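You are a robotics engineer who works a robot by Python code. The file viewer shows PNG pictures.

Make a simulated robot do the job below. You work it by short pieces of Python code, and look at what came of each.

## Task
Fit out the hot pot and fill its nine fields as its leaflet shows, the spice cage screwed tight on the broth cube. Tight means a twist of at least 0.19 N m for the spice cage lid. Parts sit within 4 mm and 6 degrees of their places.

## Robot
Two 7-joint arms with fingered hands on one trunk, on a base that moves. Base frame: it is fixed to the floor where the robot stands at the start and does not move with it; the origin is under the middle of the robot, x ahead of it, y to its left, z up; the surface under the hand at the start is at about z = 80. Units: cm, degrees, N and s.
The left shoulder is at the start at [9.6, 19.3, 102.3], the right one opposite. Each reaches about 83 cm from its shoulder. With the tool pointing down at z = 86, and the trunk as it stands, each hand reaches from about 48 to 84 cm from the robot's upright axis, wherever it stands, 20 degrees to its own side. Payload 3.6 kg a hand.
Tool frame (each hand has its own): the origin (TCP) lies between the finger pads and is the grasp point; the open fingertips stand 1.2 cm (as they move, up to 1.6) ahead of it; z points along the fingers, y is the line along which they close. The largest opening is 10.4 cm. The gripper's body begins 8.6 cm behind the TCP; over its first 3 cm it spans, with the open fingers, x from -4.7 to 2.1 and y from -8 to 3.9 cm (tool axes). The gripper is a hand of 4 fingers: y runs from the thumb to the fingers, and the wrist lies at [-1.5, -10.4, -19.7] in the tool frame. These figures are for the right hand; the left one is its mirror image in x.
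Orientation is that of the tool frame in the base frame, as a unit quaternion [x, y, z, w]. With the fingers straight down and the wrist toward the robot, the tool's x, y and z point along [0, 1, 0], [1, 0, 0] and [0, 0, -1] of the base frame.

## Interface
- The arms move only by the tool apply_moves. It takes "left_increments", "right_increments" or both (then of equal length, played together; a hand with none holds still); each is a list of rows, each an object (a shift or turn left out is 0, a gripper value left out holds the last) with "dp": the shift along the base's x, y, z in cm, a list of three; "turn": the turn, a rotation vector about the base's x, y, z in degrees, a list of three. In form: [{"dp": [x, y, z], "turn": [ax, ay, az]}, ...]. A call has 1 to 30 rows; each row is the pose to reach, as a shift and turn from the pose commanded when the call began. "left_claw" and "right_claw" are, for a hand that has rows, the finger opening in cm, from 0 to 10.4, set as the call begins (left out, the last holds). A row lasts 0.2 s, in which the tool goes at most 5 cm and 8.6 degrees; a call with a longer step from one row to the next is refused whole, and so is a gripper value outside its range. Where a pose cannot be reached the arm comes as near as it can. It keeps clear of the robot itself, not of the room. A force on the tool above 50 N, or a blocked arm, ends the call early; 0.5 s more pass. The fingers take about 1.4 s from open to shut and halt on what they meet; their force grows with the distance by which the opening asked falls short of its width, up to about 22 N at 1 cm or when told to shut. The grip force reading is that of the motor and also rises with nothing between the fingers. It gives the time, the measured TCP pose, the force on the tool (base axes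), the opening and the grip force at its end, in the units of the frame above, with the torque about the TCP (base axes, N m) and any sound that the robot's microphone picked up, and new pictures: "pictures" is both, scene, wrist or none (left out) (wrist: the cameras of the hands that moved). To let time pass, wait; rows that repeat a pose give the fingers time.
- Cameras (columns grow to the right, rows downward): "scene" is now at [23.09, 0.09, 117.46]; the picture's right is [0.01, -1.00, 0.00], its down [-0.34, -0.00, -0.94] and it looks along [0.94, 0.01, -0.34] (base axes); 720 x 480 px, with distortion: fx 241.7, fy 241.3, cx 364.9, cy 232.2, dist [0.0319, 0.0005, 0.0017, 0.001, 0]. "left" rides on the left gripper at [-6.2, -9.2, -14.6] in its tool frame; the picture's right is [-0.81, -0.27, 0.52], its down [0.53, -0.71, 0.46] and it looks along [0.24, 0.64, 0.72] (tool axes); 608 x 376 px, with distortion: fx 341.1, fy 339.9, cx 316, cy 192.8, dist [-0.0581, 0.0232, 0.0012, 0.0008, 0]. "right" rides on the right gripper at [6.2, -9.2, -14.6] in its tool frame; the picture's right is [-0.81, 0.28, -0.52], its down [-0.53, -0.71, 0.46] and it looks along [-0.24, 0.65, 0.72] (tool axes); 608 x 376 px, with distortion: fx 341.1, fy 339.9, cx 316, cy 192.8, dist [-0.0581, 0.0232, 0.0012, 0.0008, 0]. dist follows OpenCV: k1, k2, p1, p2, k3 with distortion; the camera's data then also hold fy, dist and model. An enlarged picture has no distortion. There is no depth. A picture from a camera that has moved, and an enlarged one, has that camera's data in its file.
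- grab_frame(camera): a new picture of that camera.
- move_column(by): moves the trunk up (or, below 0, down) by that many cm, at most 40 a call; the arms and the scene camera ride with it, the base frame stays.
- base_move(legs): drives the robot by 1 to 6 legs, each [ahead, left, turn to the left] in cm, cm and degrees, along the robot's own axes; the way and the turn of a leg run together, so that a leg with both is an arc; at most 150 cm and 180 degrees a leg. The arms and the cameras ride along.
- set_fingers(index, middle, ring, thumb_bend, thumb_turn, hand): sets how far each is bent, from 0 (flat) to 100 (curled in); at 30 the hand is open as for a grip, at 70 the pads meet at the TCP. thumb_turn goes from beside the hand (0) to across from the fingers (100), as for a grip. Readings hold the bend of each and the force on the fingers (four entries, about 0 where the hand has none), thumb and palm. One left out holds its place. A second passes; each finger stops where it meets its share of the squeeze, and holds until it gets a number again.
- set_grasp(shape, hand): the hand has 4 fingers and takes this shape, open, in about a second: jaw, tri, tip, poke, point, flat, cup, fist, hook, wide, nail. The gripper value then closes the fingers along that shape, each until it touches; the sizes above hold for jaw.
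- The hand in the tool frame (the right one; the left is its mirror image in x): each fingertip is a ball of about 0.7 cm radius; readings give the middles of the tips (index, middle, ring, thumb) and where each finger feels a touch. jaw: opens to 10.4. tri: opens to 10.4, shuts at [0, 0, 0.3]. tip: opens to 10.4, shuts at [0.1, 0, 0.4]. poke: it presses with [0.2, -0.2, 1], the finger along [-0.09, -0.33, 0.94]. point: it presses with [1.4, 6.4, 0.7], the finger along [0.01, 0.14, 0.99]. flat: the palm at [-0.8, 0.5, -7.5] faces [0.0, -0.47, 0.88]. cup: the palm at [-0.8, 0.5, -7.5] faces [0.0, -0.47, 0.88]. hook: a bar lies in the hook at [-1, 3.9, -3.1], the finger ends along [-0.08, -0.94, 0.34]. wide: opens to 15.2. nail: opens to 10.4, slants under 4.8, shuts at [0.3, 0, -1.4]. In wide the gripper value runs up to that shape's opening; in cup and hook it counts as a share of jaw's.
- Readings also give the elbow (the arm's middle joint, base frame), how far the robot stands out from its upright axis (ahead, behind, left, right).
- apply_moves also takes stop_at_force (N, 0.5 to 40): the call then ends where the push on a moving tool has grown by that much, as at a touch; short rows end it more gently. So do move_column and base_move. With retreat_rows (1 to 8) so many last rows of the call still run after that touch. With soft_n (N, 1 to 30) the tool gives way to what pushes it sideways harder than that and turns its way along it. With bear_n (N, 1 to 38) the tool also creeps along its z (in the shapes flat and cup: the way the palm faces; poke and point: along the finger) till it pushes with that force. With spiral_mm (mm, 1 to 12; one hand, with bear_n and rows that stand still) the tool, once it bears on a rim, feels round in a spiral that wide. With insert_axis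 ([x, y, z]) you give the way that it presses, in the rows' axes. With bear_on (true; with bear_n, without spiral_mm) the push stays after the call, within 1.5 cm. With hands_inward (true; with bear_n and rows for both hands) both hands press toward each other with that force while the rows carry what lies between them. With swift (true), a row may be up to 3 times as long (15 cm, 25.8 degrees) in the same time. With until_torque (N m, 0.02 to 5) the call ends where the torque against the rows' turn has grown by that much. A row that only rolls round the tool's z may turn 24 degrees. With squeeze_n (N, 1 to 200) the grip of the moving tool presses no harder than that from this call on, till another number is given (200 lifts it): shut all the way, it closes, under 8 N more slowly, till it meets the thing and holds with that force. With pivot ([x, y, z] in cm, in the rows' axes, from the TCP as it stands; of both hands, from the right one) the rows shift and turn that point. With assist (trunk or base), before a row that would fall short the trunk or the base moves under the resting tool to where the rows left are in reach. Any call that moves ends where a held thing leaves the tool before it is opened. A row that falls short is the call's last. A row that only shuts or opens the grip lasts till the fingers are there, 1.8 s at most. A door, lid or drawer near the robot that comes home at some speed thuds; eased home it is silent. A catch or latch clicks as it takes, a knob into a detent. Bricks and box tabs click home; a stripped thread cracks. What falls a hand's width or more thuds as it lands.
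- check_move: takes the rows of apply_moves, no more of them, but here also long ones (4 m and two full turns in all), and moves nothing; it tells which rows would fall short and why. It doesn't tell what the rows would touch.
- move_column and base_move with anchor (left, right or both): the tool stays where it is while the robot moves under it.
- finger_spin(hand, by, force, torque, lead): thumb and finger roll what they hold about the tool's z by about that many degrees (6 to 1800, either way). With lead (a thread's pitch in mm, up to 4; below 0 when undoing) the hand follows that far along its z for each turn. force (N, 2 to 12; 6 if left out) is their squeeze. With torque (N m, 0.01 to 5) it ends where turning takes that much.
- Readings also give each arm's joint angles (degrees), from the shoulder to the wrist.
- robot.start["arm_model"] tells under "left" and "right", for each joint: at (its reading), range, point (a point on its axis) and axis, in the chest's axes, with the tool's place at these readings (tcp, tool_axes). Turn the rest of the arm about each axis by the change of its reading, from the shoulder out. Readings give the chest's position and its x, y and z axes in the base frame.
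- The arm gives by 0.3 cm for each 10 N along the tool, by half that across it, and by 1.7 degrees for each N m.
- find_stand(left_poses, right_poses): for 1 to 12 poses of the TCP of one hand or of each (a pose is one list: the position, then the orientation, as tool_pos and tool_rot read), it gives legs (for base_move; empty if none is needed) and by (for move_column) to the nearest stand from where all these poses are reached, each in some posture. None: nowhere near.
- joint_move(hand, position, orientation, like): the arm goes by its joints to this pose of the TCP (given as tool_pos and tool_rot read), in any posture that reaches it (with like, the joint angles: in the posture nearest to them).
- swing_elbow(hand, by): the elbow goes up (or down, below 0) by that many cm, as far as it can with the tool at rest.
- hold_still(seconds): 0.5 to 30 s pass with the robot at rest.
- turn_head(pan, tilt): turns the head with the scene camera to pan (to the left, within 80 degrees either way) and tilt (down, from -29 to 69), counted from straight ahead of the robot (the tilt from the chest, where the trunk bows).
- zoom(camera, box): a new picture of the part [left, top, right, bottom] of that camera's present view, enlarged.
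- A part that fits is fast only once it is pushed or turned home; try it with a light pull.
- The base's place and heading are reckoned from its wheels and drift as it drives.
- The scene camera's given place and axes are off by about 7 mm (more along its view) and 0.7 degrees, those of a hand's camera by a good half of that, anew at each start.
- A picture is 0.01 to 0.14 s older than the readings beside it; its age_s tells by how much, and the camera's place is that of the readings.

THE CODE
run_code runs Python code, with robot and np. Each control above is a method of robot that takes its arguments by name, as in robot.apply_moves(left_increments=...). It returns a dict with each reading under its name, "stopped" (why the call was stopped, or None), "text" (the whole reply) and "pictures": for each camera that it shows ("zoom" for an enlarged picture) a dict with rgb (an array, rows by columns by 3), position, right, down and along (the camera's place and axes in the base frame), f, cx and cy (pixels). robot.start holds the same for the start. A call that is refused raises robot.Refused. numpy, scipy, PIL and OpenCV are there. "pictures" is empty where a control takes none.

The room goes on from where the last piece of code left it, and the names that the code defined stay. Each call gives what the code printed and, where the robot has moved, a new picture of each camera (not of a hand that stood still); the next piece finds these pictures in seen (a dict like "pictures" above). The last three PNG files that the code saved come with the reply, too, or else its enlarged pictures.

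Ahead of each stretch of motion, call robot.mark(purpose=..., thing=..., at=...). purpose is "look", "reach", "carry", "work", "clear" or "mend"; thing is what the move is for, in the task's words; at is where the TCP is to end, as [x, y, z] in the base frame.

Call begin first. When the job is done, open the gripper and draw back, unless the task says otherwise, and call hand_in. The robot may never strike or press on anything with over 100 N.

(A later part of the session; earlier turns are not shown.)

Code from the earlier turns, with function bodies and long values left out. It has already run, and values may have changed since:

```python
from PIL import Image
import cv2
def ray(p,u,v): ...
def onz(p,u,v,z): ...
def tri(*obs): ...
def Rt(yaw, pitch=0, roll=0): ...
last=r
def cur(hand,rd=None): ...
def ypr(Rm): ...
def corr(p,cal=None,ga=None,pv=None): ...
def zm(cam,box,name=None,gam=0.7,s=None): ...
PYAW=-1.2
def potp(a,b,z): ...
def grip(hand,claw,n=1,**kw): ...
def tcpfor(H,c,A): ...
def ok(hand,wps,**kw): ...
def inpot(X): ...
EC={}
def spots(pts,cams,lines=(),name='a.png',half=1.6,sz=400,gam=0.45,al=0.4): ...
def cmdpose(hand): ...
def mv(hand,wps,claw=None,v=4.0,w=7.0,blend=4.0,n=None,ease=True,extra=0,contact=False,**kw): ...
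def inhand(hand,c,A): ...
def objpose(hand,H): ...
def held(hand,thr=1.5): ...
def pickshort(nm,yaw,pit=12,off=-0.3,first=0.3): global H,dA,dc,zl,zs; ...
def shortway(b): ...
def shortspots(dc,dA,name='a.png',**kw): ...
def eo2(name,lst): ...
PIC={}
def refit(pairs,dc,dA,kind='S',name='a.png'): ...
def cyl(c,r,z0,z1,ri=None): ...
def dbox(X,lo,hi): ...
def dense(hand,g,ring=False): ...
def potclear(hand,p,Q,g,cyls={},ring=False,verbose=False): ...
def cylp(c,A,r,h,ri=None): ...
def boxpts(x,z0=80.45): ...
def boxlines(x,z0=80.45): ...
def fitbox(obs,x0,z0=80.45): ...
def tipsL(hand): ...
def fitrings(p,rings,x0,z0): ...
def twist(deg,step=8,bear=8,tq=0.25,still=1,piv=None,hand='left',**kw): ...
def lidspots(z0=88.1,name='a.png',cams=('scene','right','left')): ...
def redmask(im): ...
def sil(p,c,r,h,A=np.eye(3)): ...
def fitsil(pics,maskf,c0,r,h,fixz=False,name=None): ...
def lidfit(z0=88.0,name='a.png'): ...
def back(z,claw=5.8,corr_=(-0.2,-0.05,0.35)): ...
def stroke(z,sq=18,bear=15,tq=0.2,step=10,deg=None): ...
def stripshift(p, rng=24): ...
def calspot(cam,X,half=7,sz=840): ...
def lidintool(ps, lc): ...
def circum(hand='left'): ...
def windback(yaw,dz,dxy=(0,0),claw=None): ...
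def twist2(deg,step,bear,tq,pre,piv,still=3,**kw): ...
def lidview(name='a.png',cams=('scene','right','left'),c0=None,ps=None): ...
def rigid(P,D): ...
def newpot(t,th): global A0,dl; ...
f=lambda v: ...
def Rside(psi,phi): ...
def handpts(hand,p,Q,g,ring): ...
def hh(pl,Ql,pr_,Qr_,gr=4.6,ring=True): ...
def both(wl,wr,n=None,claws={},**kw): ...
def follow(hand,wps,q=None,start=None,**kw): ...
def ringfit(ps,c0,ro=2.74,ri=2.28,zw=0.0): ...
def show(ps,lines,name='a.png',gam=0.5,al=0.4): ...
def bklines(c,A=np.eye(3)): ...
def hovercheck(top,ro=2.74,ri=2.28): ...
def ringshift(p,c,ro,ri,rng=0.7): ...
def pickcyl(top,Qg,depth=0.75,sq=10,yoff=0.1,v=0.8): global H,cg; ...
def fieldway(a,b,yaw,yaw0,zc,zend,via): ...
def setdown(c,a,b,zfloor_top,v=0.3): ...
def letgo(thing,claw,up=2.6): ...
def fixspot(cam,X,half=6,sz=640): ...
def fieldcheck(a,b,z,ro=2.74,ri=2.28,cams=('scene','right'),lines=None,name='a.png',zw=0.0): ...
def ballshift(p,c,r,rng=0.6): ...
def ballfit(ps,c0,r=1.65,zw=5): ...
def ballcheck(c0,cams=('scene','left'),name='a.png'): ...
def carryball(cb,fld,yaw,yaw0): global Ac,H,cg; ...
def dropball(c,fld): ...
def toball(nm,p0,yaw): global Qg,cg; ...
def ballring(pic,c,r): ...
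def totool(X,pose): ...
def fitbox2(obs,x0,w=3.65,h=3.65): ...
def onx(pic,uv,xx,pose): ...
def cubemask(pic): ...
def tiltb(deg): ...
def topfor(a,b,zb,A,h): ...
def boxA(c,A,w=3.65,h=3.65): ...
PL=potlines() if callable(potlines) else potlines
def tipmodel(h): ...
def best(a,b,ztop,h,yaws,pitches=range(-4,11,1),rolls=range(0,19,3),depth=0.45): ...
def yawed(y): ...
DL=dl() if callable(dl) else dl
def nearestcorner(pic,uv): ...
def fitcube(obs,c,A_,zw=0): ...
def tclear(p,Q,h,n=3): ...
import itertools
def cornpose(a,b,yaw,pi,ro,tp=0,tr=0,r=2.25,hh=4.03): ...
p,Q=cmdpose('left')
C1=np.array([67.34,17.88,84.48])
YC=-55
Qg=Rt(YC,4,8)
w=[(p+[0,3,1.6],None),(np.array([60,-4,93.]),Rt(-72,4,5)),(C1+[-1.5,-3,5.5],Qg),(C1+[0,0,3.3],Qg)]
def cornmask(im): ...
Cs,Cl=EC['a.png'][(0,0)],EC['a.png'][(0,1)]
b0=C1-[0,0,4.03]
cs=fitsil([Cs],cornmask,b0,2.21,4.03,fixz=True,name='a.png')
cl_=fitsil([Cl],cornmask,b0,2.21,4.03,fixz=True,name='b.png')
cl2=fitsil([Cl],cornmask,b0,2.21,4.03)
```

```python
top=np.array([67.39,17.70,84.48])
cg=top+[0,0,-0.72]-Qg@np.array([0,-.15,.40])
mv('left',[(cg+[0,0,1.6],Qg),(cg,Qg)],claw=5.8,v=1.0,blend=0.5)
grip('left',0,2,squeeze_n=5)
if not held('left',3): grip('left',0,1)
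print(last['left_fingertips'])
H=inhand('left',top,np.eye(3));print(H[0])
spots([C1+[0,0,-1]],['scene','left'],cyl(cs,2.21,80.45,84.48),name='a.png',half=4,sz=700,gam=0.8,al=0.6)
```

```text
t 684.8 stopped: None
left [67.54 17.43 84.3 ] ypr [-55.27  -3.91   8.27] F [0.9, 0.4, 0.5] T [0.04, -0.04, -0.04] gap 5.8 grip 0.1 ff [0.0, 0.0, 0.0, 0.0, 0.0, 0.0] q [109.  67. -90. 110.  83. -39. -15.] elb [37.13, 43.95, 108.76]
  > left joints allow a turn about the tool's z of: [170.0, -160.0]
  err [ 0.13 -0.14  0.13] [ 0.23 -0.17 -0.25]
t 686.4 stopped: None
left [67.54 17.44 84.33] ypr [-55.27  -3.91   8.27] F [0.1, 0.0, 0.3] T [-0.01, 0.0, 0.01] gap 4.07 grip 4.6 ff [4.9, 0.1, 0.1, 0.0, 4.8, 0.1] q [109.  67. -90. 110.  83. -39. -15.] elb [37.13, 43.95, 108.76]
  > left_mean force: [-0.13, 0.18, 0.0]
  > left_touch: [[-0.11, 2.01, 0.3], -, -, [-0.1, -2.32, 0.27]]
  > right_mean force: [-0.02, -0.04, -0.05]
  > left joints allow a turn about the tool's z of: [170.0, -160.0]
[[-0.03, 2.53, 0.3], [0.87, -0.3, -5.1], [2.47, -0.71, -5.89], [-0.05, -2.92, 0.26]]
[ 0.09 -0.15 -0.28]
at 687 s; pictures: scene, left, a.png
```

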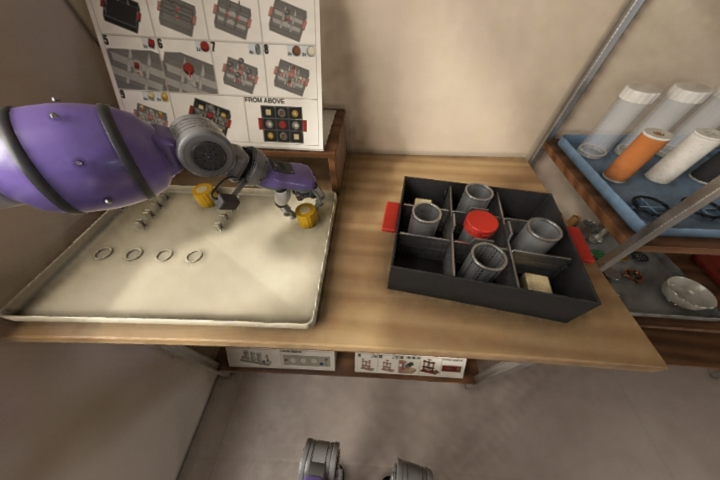

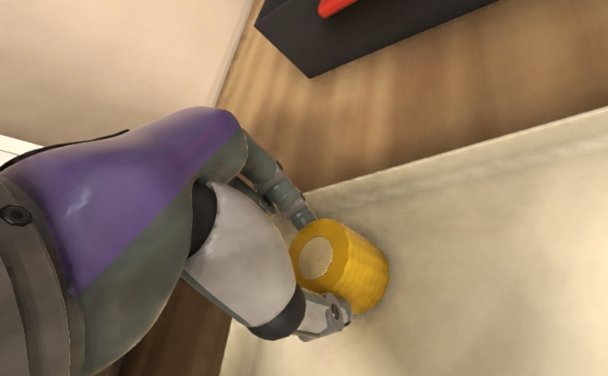

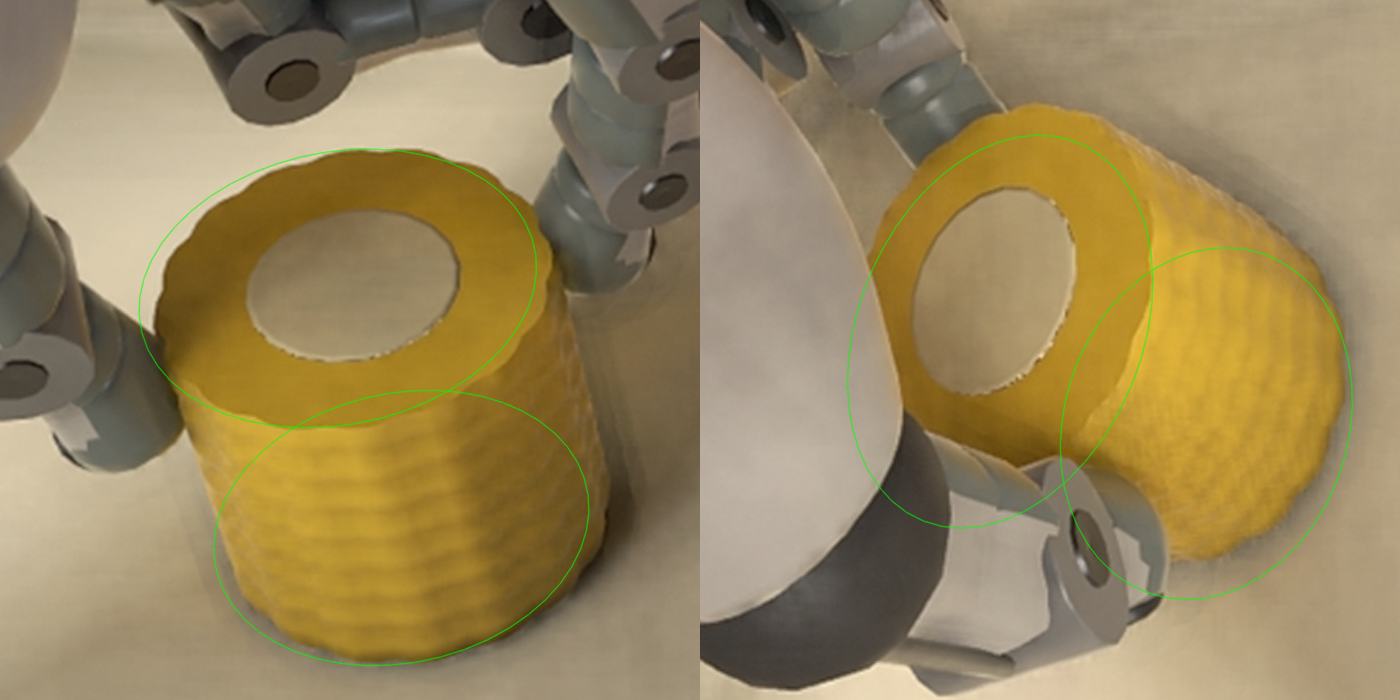

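```python
p,Q=cmdpose('left')
A=Rt(-59+PYAW,8,8)@Rt(YC,4,8).T
h1=tcpfor(H,topfor(8.05,-10.05,88.9,A,4.03),A);print(ypr(h1[1]))
wps=[(p+[-0.3,-0.3,5],None),(np.array([68,3,94.8]),None),(np.array([72,-18,95.4]),h1[1]),(h1[0]+[0,0.8,2.2],h1[1]),h1]
r_=ok('left',wps+[tcpfor(H,topfor(8.05,-10.05,80.5,A,4.03),A)]);print(r_)
def cornlines(c,A_): return cylp(c-A_@np.array([0,0,4.03]),A_,2.21,4.03,1.15)
if r_=='OK':
    robot.mark(purpose='carry',thing='corn',at=list(tcpfor(H,topfor(8.05,-10.05,80.78,A,4.03),A)[0]))
    mv('left',wps,v=3.2,blend=3)
    c,A_=objpose('left',H);print(inpot(c))
    spots([c+[0,0,-2]],['scene','left','right'],cornlines(c,A_)+list(PL),name='a.png',half=5.5,sz=660,gam=0.7,al=0.6)
```

```text
[-60.51  -7.98   8.07]
OK
t 693.2 stopped: None
left [ 73.55 -28.    92.44] ypr [-60.49  -7.8    7.93] F [0.5, 0.1, -0.7] T [-0.03, -0.02, 0.02] gap 4.07 grip 4.8 ff [5.4, 0.1, 0.0, 0.0, 5.2, 0.1] q [119.  -8. -88.  61.  69. -48.  13.] elb [52.97, 8.69, 110.39]
  > left_touch: [[-0.1, 2.07, 0.32], -, -, [-0.13, -2.28, 0.35]]
  > left joints allow a turn about the tool's z of: [30.0, -60.0]
  err [ 0.09  0.13 -0.21] [0.09 0.21 0.01]
[ 7.92 -9.78 92.88]
at 694 s; pictures: scene, left, a.png
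```

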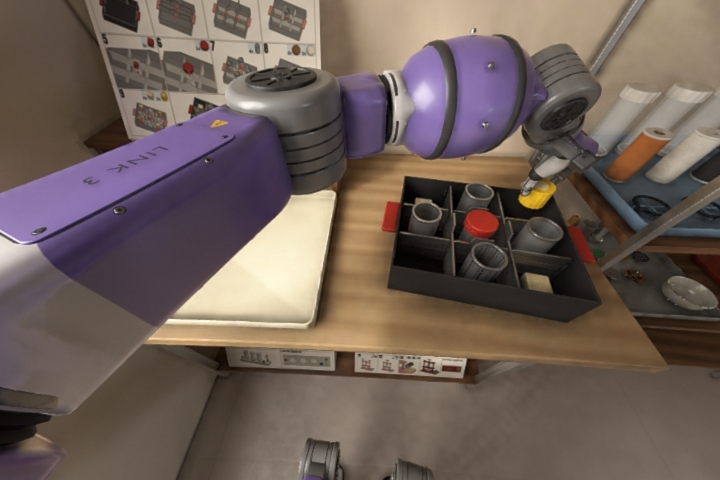

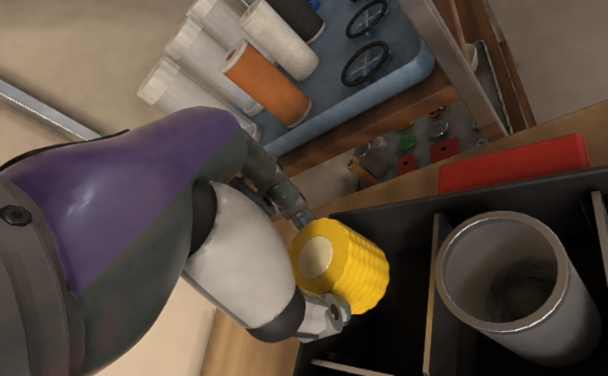

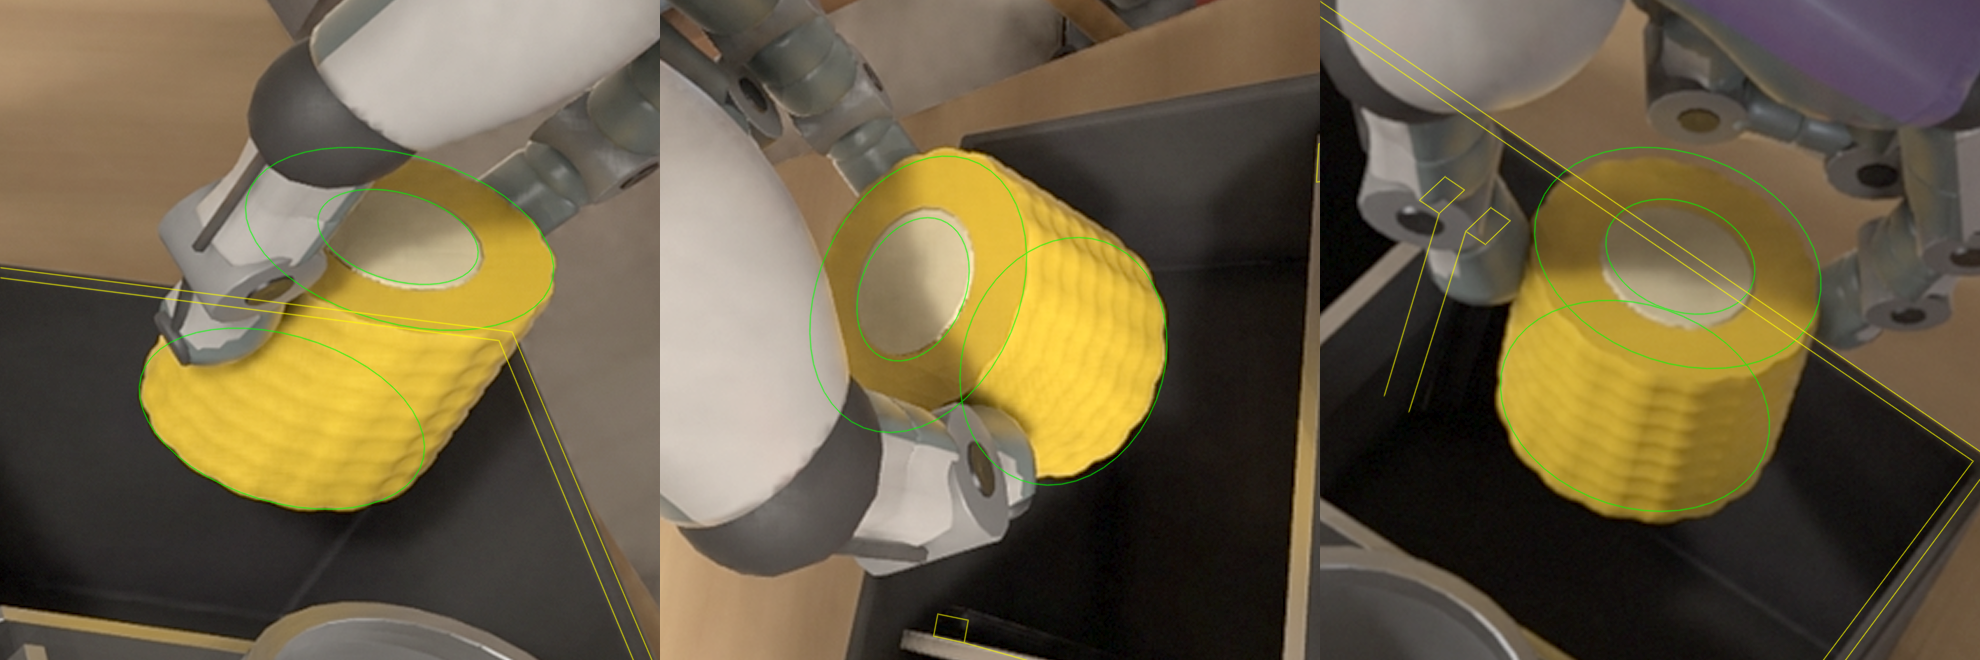

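```python
mv('left',[tcpfor(H,topfor(8.05,-10.05,82.3,A,4.03),A)],v=1.5)
c,A_=objpose('left',H);print(inpot(c))
pe,Qe=tcpfor(H,topfor(8.05,-10.05,80.78,A,4.03),A);print(tclear(pe,Qe,2.73,4),tclear(pe,Qe,3.05,4))
spots([c+[0,0,0.5]],['scene','right'],cornlines(c,A_)+list(DL)+list(PL),name='a.png',half=7,sz=900,gam=0.5,al=0.5)
```

```text
t 697.7 stopped: None
left [ 73.39 -28.13  86.03] ypr [-60.49  -7.8    7.93] F [0.2, -0.5, -1.1] T [0.03, 0.01, 0.06] gap 4.07 grip 4.9 ff [5.3, 0.0, 0.0, 0.1, 5.3, 0.0] q [112.  -9. -90.  59.  64. -43.  14.] elb [52.64, 8.08, 106.43]
  > left_touch: [[-0.08, 2.19, 0.33], -, -, [-0.09, -2.28, 0.27]]
  > left joints allow a turn about the tool's z of: [30.0, -60.0]
  err [-0.07 -0.   -0.02] [0.09 0.21 0.01]
[ 7.89 -9.81 86.32]
[(0.13, 'wa', 215), (0.29, 'L', 304), (0.41, 'wb', 66), (0.45, 'S', 292)] [(0.13, 'wa', 215), (0.18, 'L', 304), (0.23, 'S', 292), (0.24, 'wb', 67)]
at 698 s; pictures: scene, left, a.png
```

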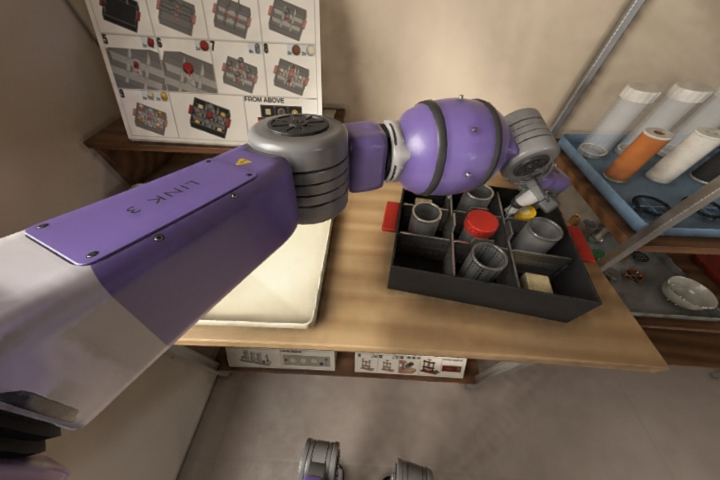

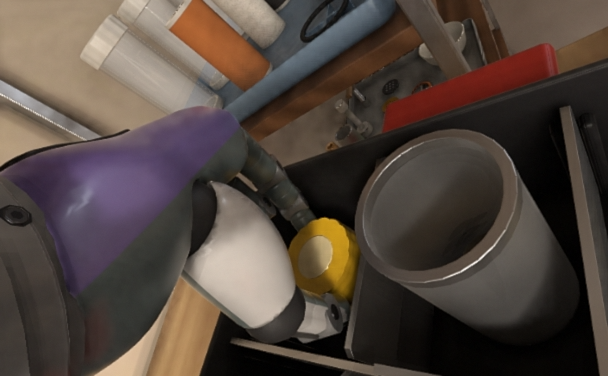

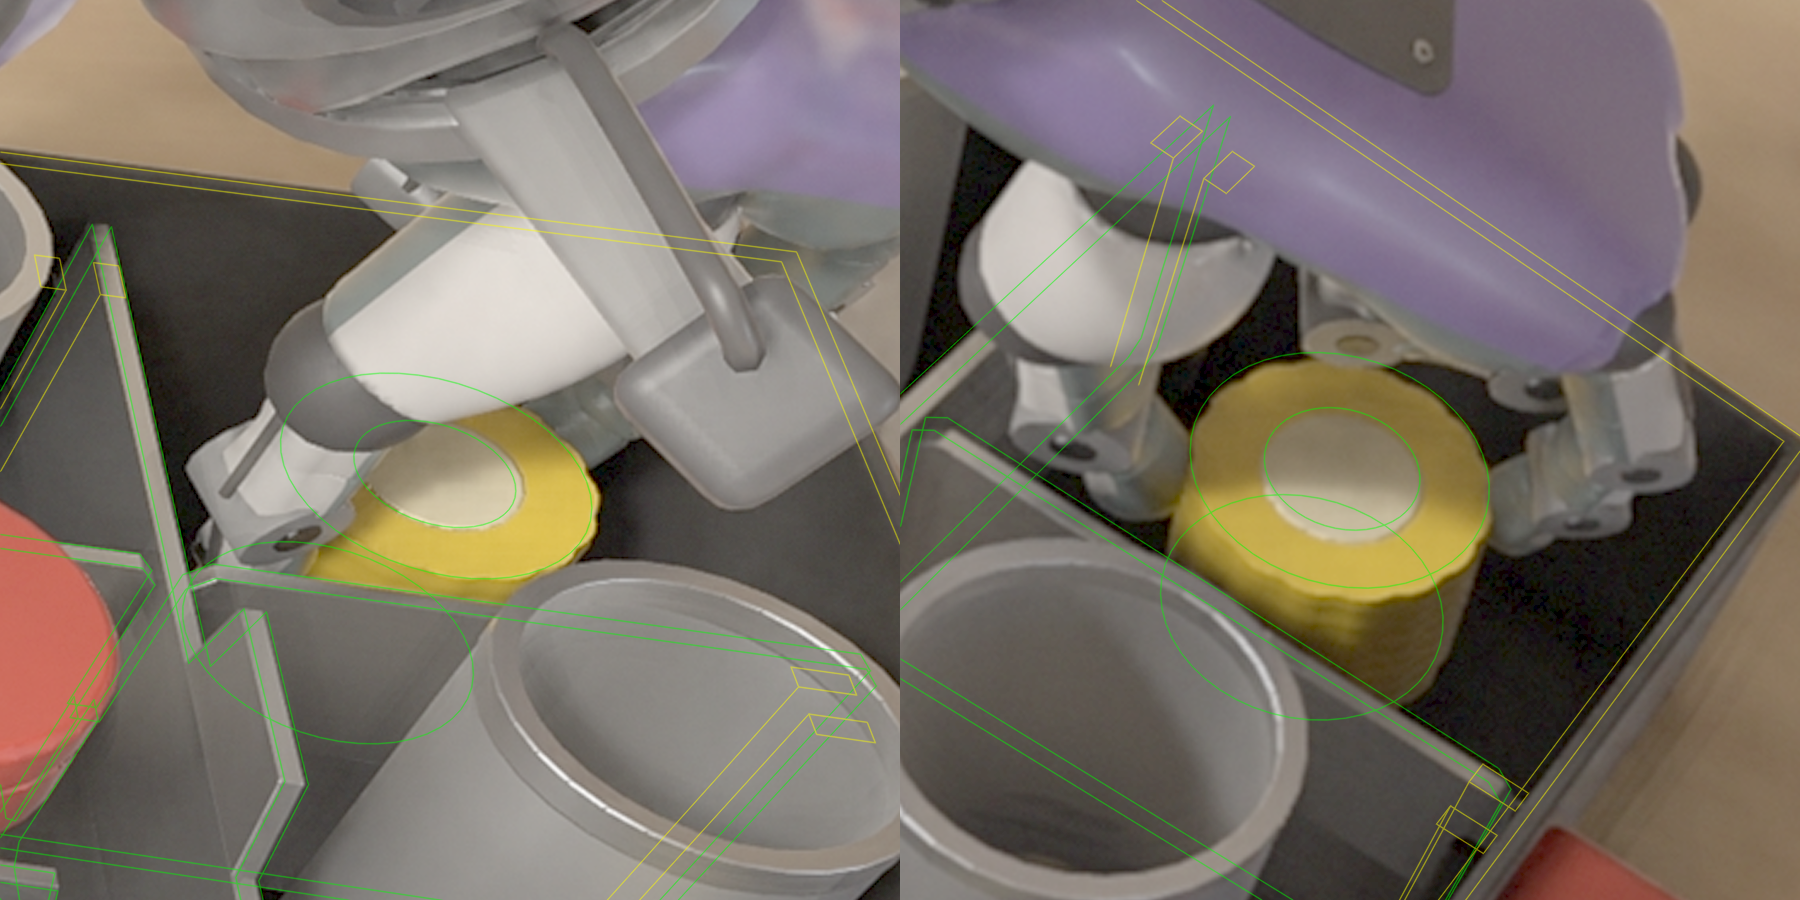

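```python
mv('left',[tcpfor(H,topfor(8.04,-10.02,80.55,A,4.03),A)],v=0.3,stop_at_force=2.0,contact=True)
cz=(cur('left')[0]+cur('left')[1]@H[0])[2];print('top z',cz,last['left_finger forces'])
if cz<85.1:
    p0,Q=cmdpose('left')
    robot.mark(purpose='clear',thing='corn',at=list(p0+[0,0,7.5]))
    grip('left',4.85,1);print(last['left_fingertips'])
    if max(last['left_finger forces'])<0.6:
        mv('left',[(p0+[0,0,7.5],None)],v=1.5)
c=potp(8.05,-10.05,84.65)
spots([c+[0,0,0.5]],['scene','left','right'],cornlines(c,np.eye(3))+list(DL)+list(PL),name='a.png',half=6.5,sz=660,gam=0.45,al=0.5)
```

```text
t 702.1 stopped: None
left [ 73.58 -28.01  84.29] ypr [-60.49  -7.91   7.91] F [1.0, -0.1, 0.0] T [0.0, -0.01, -0.01] gap 4.06 grip 4.8 ff [5.8, 0.0, 0.0, 0.1, 5.4, 0.0] q [111. -10. -92.  57.  64. -41.  14.] elb [52.37, 7.99, 105.6]
  > left_touch: [[-0.14, 2.19, 0.28], -, -, [-0.05, -2.33, 0.2]]
  > left joints allow a turn about the tool's z of: [30.0, -60.0]
  err [ 0.13  0.09 -0.01] [-0.02  0.18 -0.  ]
top z 84.55845750748163 [5.8, 0.0, 0.0, 0.1, 5.4, 0.0]
t 703.5 stopped: None
left [ 73.57 -28.01  84.29] ypr [-60.38  -7.72   8.06] F [-0.1, 0.3, -0.1] T [-0.02, 0.0, -0.01] gap 4.78 grip 0.1 ff [0.0, 0.0, 0.1, 0.0, 0.1, 0.0] q [111. -10. -92.  57.  64. -41.  14.] elb [52.37, 7.99, 105.6]
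  > left_mean force: [-0.01, 0.08, 0.01]
  > right_mean force: [0.03, 0.02, -0.25]
  > left joints allow a turn about the tool's z of: [30.0, -60.0]
[[0.05, 3.11, 0.43], [0.88, -0.35, -4.92], [2.47, -0.81, -5.81], [-0.02, -3.22, 0.26]]
t 705.4 stopped: None
left [ 73.43 -28.26  91.98] ypr [-60.39  -7.94   8.01] F [0.5, -0.4, 0.1] T [-0.01, 0.0, 0.02] gap 4.78 grip 0.1 ff [0.0, 0.0, 0.1, 0.0, 0.0, 0.0] q [118.  -9. -88.  61.  69. -48.  14.] elb [53.19, 8.36, 110.24]
  > left joints allow a turn about the tool's z of: [30.0, -60.0]
  err [-0.02 -0.16  0.18] [-0.    0.07  0.11]
at 706 s; pictures: scene, left, a.png
```

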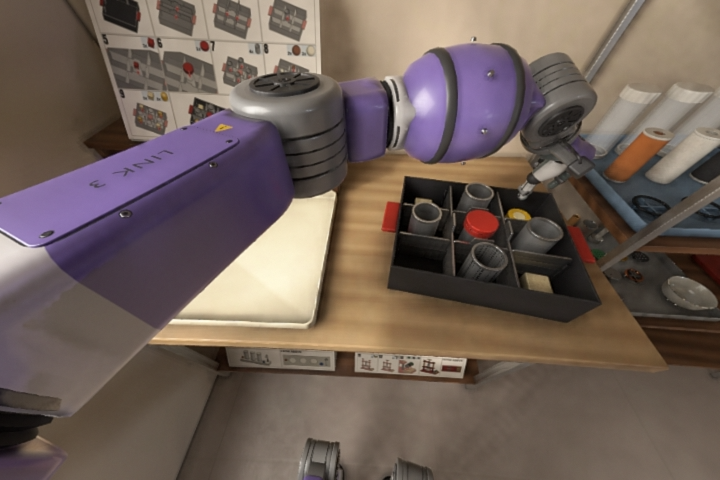

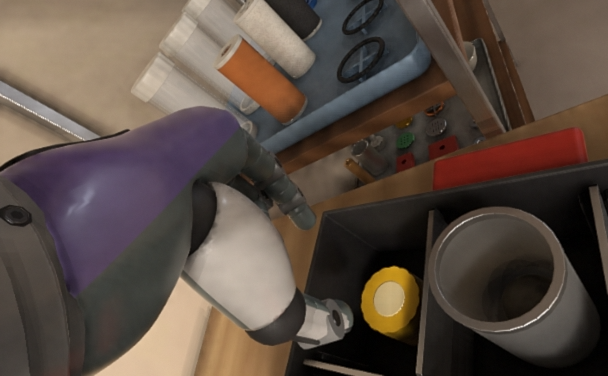

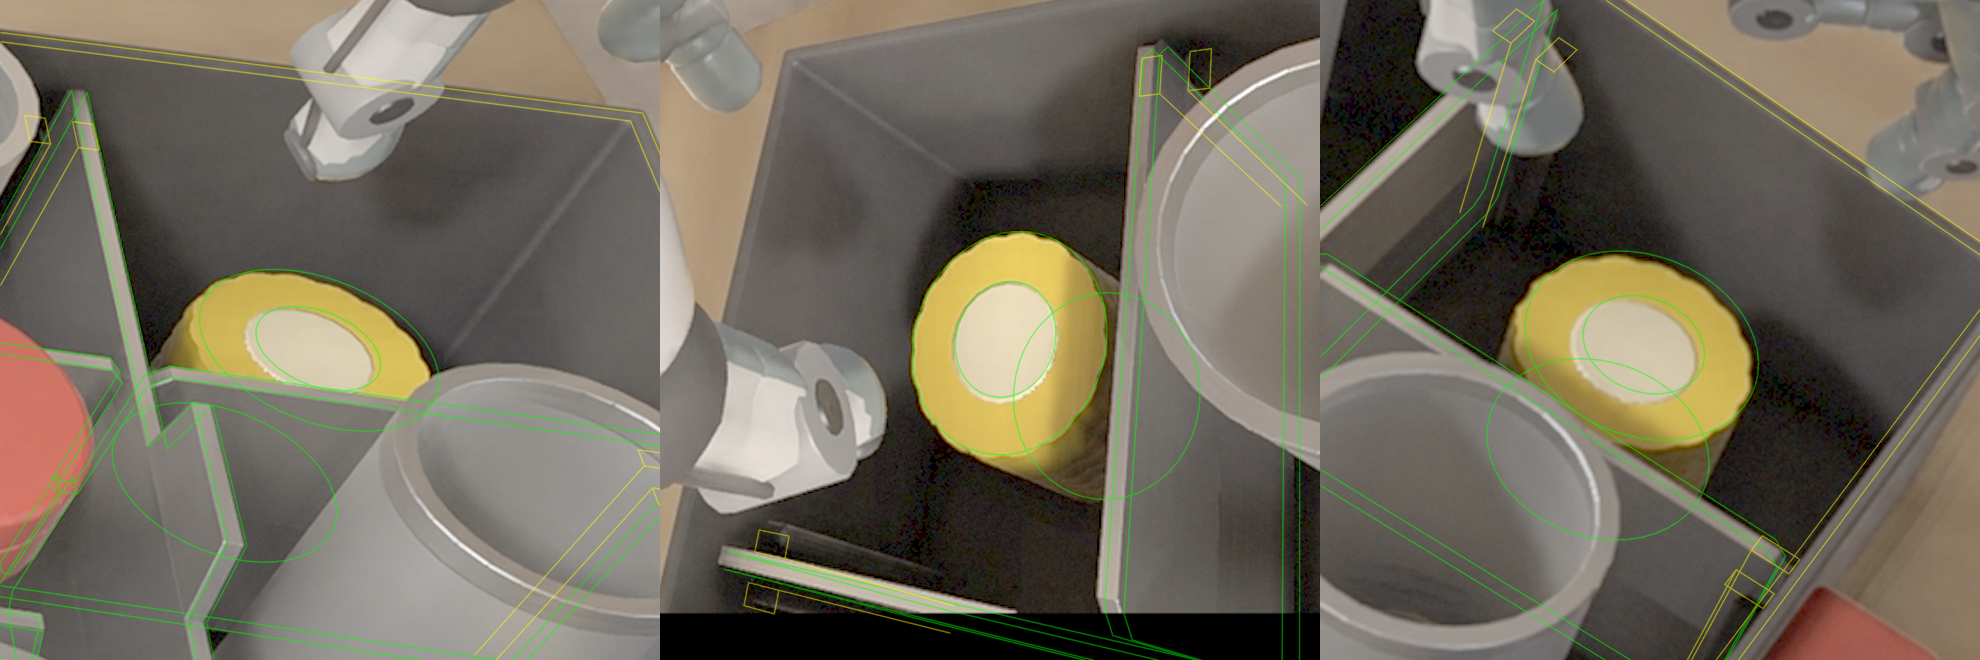

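```python
for uv in [(95,143),(200,147),(333,152)]: print(onz(corr(dict(seen['scene'],cam='scene')),*uv,94.7))
C2=np.array([69.67,43.57,84.48])
for yaw in (-56,-30,0,20,45):
    Q=Rt(yaw,3,2);S=tipmodel(3.6);o=[]
    for dz in (0,1.5,3.3,5):
        X=C2+[0,0,dz-0.2]+S[:,:3]@Q.T;dzz=np.maximum(np.maximum(92.8-X[:,2],X[:,2]-95),0);m=dzz<S[:,3]
        o.append(round(float((X[m,0]+np.sqrt(S[m,3]**2-dzz[m]**2)).max()),1))
    print(yaw,o)
```

```text
[68.59 59.73 94.7 ]
[71.43 39.24 94.7 ]
[74.8  12.22 94.7 ]
-56 [74.2, 74.2, 74.2, 74.3]
-30 [73.6, 74.0, 74.0, 74.6]
0 [72.6, 73.3, 74.2, 75.0]
20 [72.7, 73.3, 74.1, 75.0]
45 [72.7, 72.9, 73.5, 74.2]
at 706 s; pictures: none, as the robot has not moved
```

```python
print([(k,np.round(v['position'],0)) for k,v in PIC.items() if isinstance(v,dict) and 'position' in v])
SH=zm('scene',[255,95,375,205],'a.png',gam=0.6)
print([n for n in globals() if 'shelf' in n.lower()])
```

```text
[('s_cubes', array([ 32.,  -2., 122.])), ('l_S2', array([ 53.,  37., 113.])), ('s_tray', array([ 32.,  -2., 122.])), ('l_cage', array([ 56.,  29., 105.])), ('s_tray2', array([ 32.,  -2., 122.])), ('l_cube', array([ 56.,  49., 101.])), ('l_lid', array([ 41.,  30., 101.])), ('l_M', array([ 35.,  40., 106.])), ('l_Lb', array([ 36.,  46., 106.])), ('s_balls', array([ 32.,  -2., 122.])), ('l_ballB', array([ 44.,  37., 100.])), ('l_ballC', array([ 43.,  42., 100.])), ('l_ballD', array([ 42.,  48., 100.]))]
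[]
at 708 s; pictures: a.png
```

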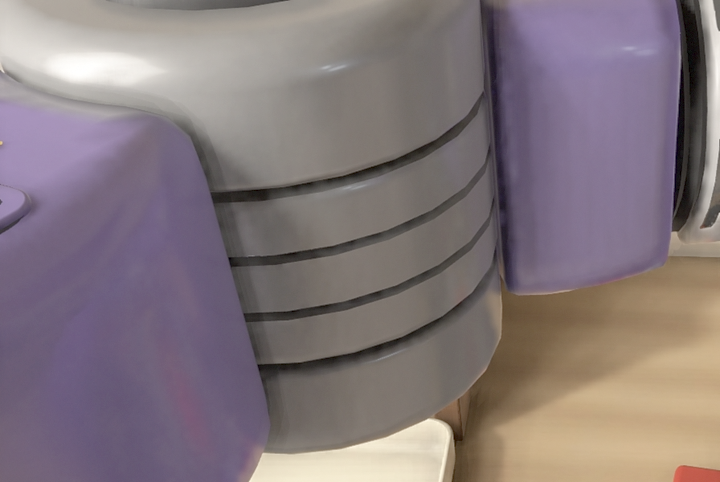

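```python
def tile(keys,name):
    ims=[cv2.resize((255*(PIC[k]['rgb']/255.)**0.6).astype(np.uint8),(608,376)) for k in keys]
    while len(ims)%3: ims.append(ims[0]*0)
    Image.fromarray(np.vstack([np.hstack(ims[i:i+3]) for i in range(0,len(ims),3)])).save(name)
ks=['l_S2','l_cage','l_cube','l_lid','l_M','l_Lb','l_ballB','l_ballC','l_ballD','s_cubes','s_tray','s_tray2']
print([PIC[k]['rgb'].shape for k in ks]);tile(ks,'a.png')
```

```text
[(797, 1574, 3), (1259, 1188, 3), (1049, 859, 3), (1173, 1111, 3), (948, 1297, 3), (948, 1297, 3), (948, 1297, 3), (948, 1297, 3), (948, 1297, 3), (768, 890, 3), (799, 1595, 3), (799, 1595, 3)]
at 708 s; pictures: a.png
```

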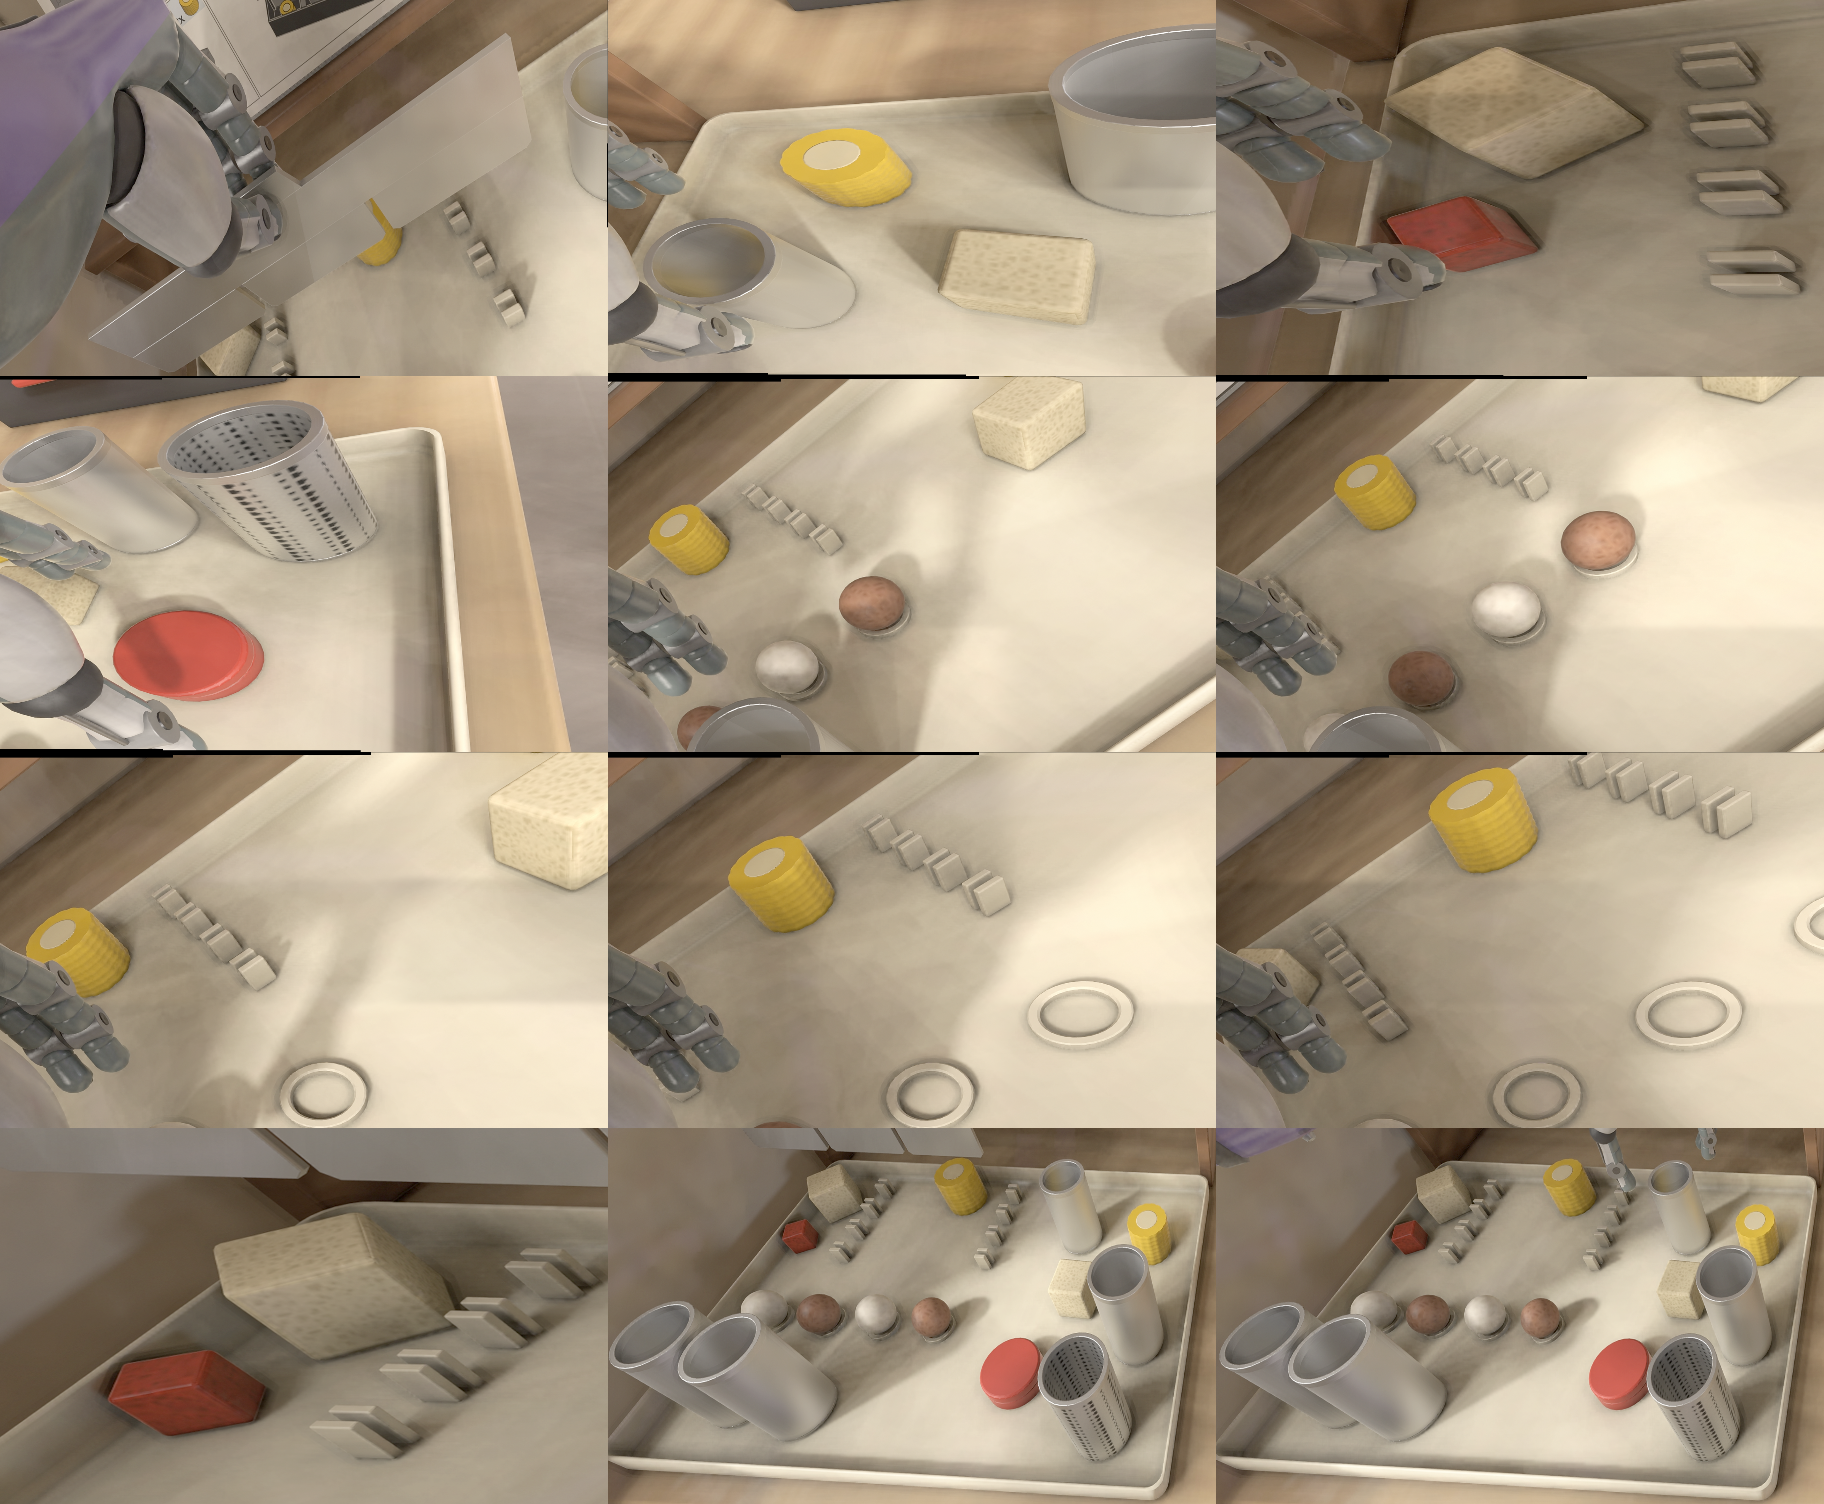

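```python
p,Q=cmdpose('left')
w=[(p+[-0.6,2,1.6],None),(np.array([66,-5,93.4]),Rt(-52,6,6)),(np.array([60.5,22,92.]),Rt(-22,4,3)),(np.array([62.5,42,88.5]),Rt(0,4,2))]
r_=ok('left',w);print(r_)
if r_=='OK':
    robot.mark(purpose='reach',thing='corn',at=list(C2+[0,0,-0.2]))
    mv('left',w,claw=6.0,v=3.8,blend=5)
    SHs=corr(dict(robot.grab_frame(camera='scene')['pictures']['scene'],cam='scene'));SHl=corr(dict(robot.grab_frame(camera='left')['pictures']['left'],cam='left'))
    spots([[73,43.6,92]],['scene','left'],name='a.png',half=11,sz=900,gam=0.55)
```

```text
OK
t 715.1 stopped: None
left [62.46 42.13 88.33] ypr [ 0.1  -3.89  1.78] F [0.8, 0.1, -0.4] T [-0.02, 0.0, 0.0] gap 5.82 grip 0.0 ff [0.0, 0.0, 0.0, 0.0, 0.0, 0.0] q [109.  96. -86. 111.  72. -43.  23.] elb [22.39, 47.64, 111.55]
  > left joints allow a turn about the tool's z of: [180.0, -150.0]
  err [-0.04  0.13 -0.17] [-0.22  0.11  0.09]
at 716 s; pictures: scene, left, a.png
```

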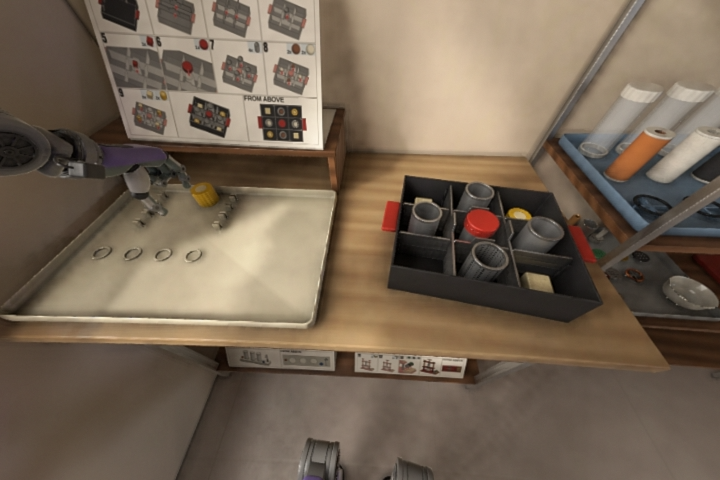

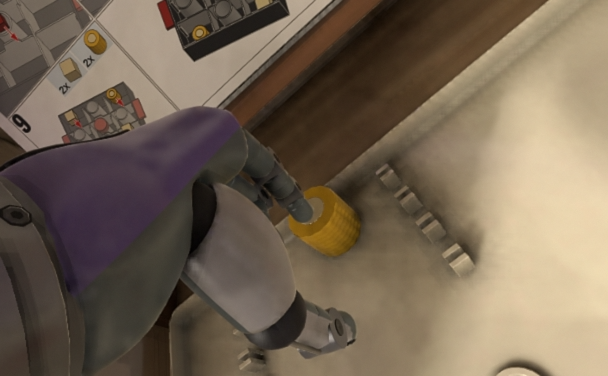

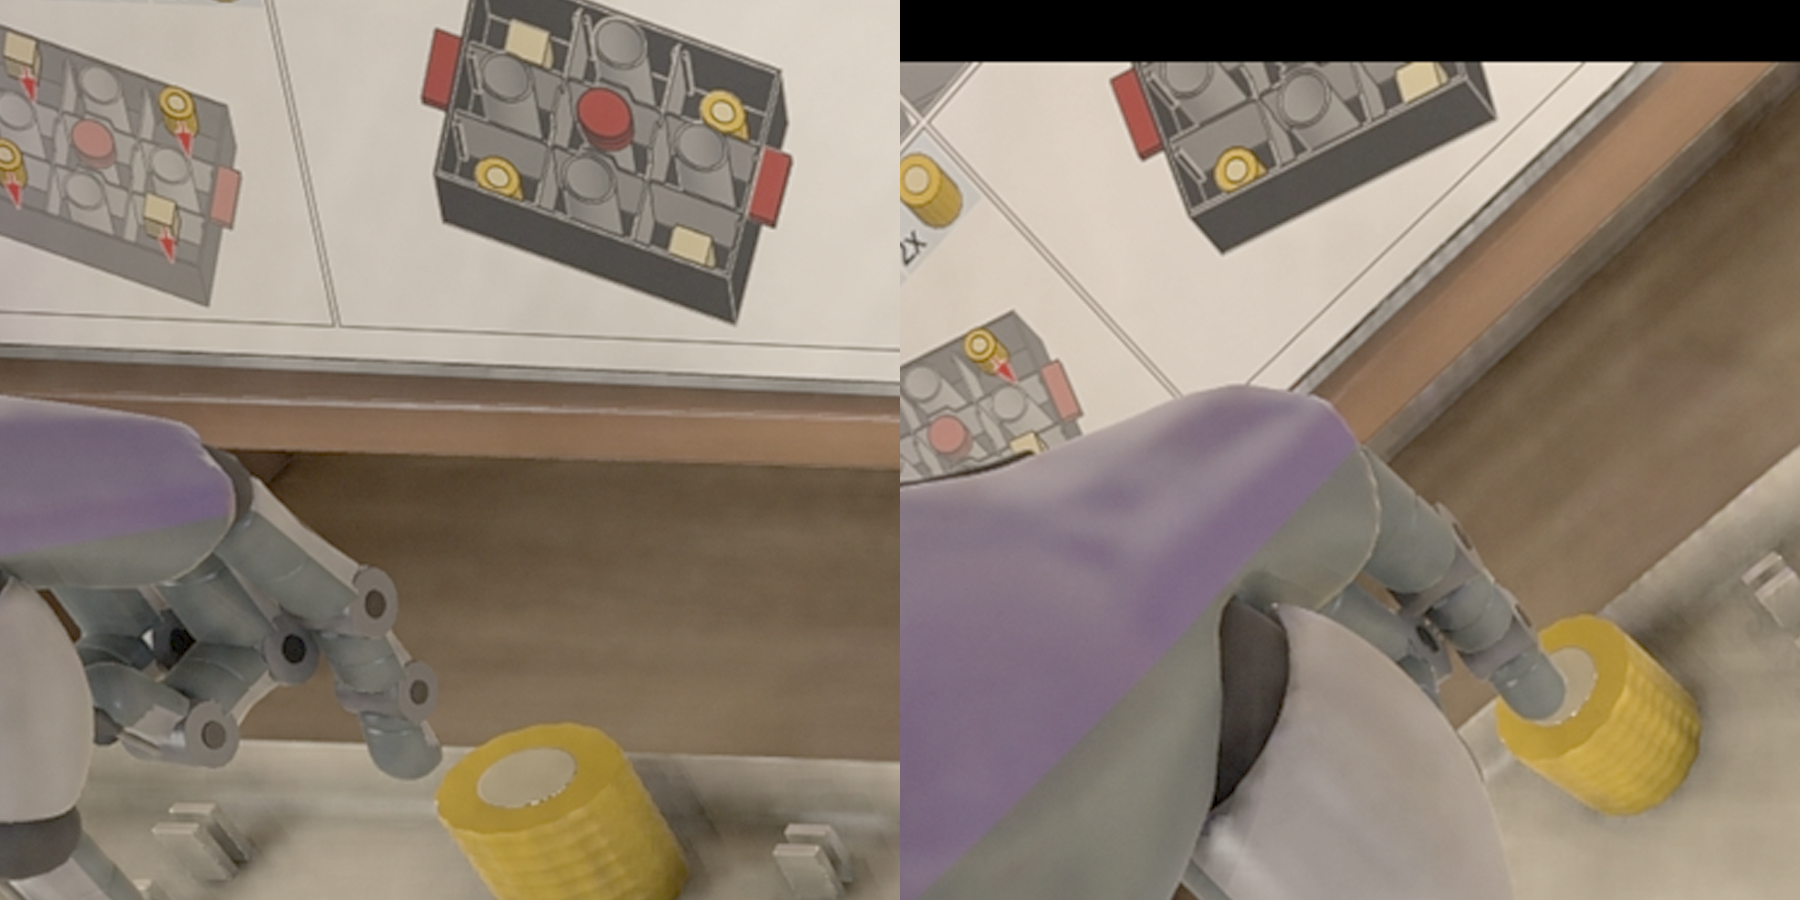

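```python
S_,L_=EC['a.png'][(0,0)],EC['a.png'][(0,1)]
for a,b in [((444,220),(322,254)),((736,324),(596,118)),((497,175),(337,165))]: print('leaflet',tri((S_,*a),(L_,*b)))
def plane(pic,a,b):
    o,u=ray(pic,*a);_,v=ray(pic,*b);n=np.cross(u,v);return n/np.linalg.norm(n),o
def line2(p1,p2,ys=(35,43.6,50)):
    for y in ys:
        M=np.array([p1[0],p2[0],[0,1,0]]);print('  ',np.linalg.solve(M,[p1[0]@p1[1],p2[0]@p2[1],y]))
print('lower');line2(plane(S_,(300,451),(899,470)),plane(L_,(465,440),(885,62)))
print('upper');line2(plane(S_,(0,398),(899,419)),plane(L_,(435,408),(790,65)))
print('leaflet foot');line2(plane(S_,(0,345),(899,383)),plane(L_,(392,386),(735,62)))
Image.fromarray(cv2.resize((255*(L_['rgb'][50:500,380:900]/255.)**0.55).astype(np.uint8),None,fx=2,fy=2,interpolation=cv2.INTER_CUBIC)).save('b.png')
```

```text
leaflet (array([75.88, 43.1 , 96.39]), array([0., 0.]))
leaflet (array([75.52, 36.24, 94.66]), array([0.02, 0.02]))
leaflet (array([76.35, 41.47, 97.39]), array([0., 0.]))
lower
   [74.21 35.   91.75]
   [72.45 43.6  92.2 ]
   [71.14 50.   92.53]
upper
   [74.38 35.   93.02]
   [73.57 43.6  92.78]
   [72.96 50.   92.61]
leaflet foot
   [74.79 35.   93.79]
   [73.98 43.6  93.73]
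   [73.38 50.   93.69]
at 716 s; pictures: b.png
```

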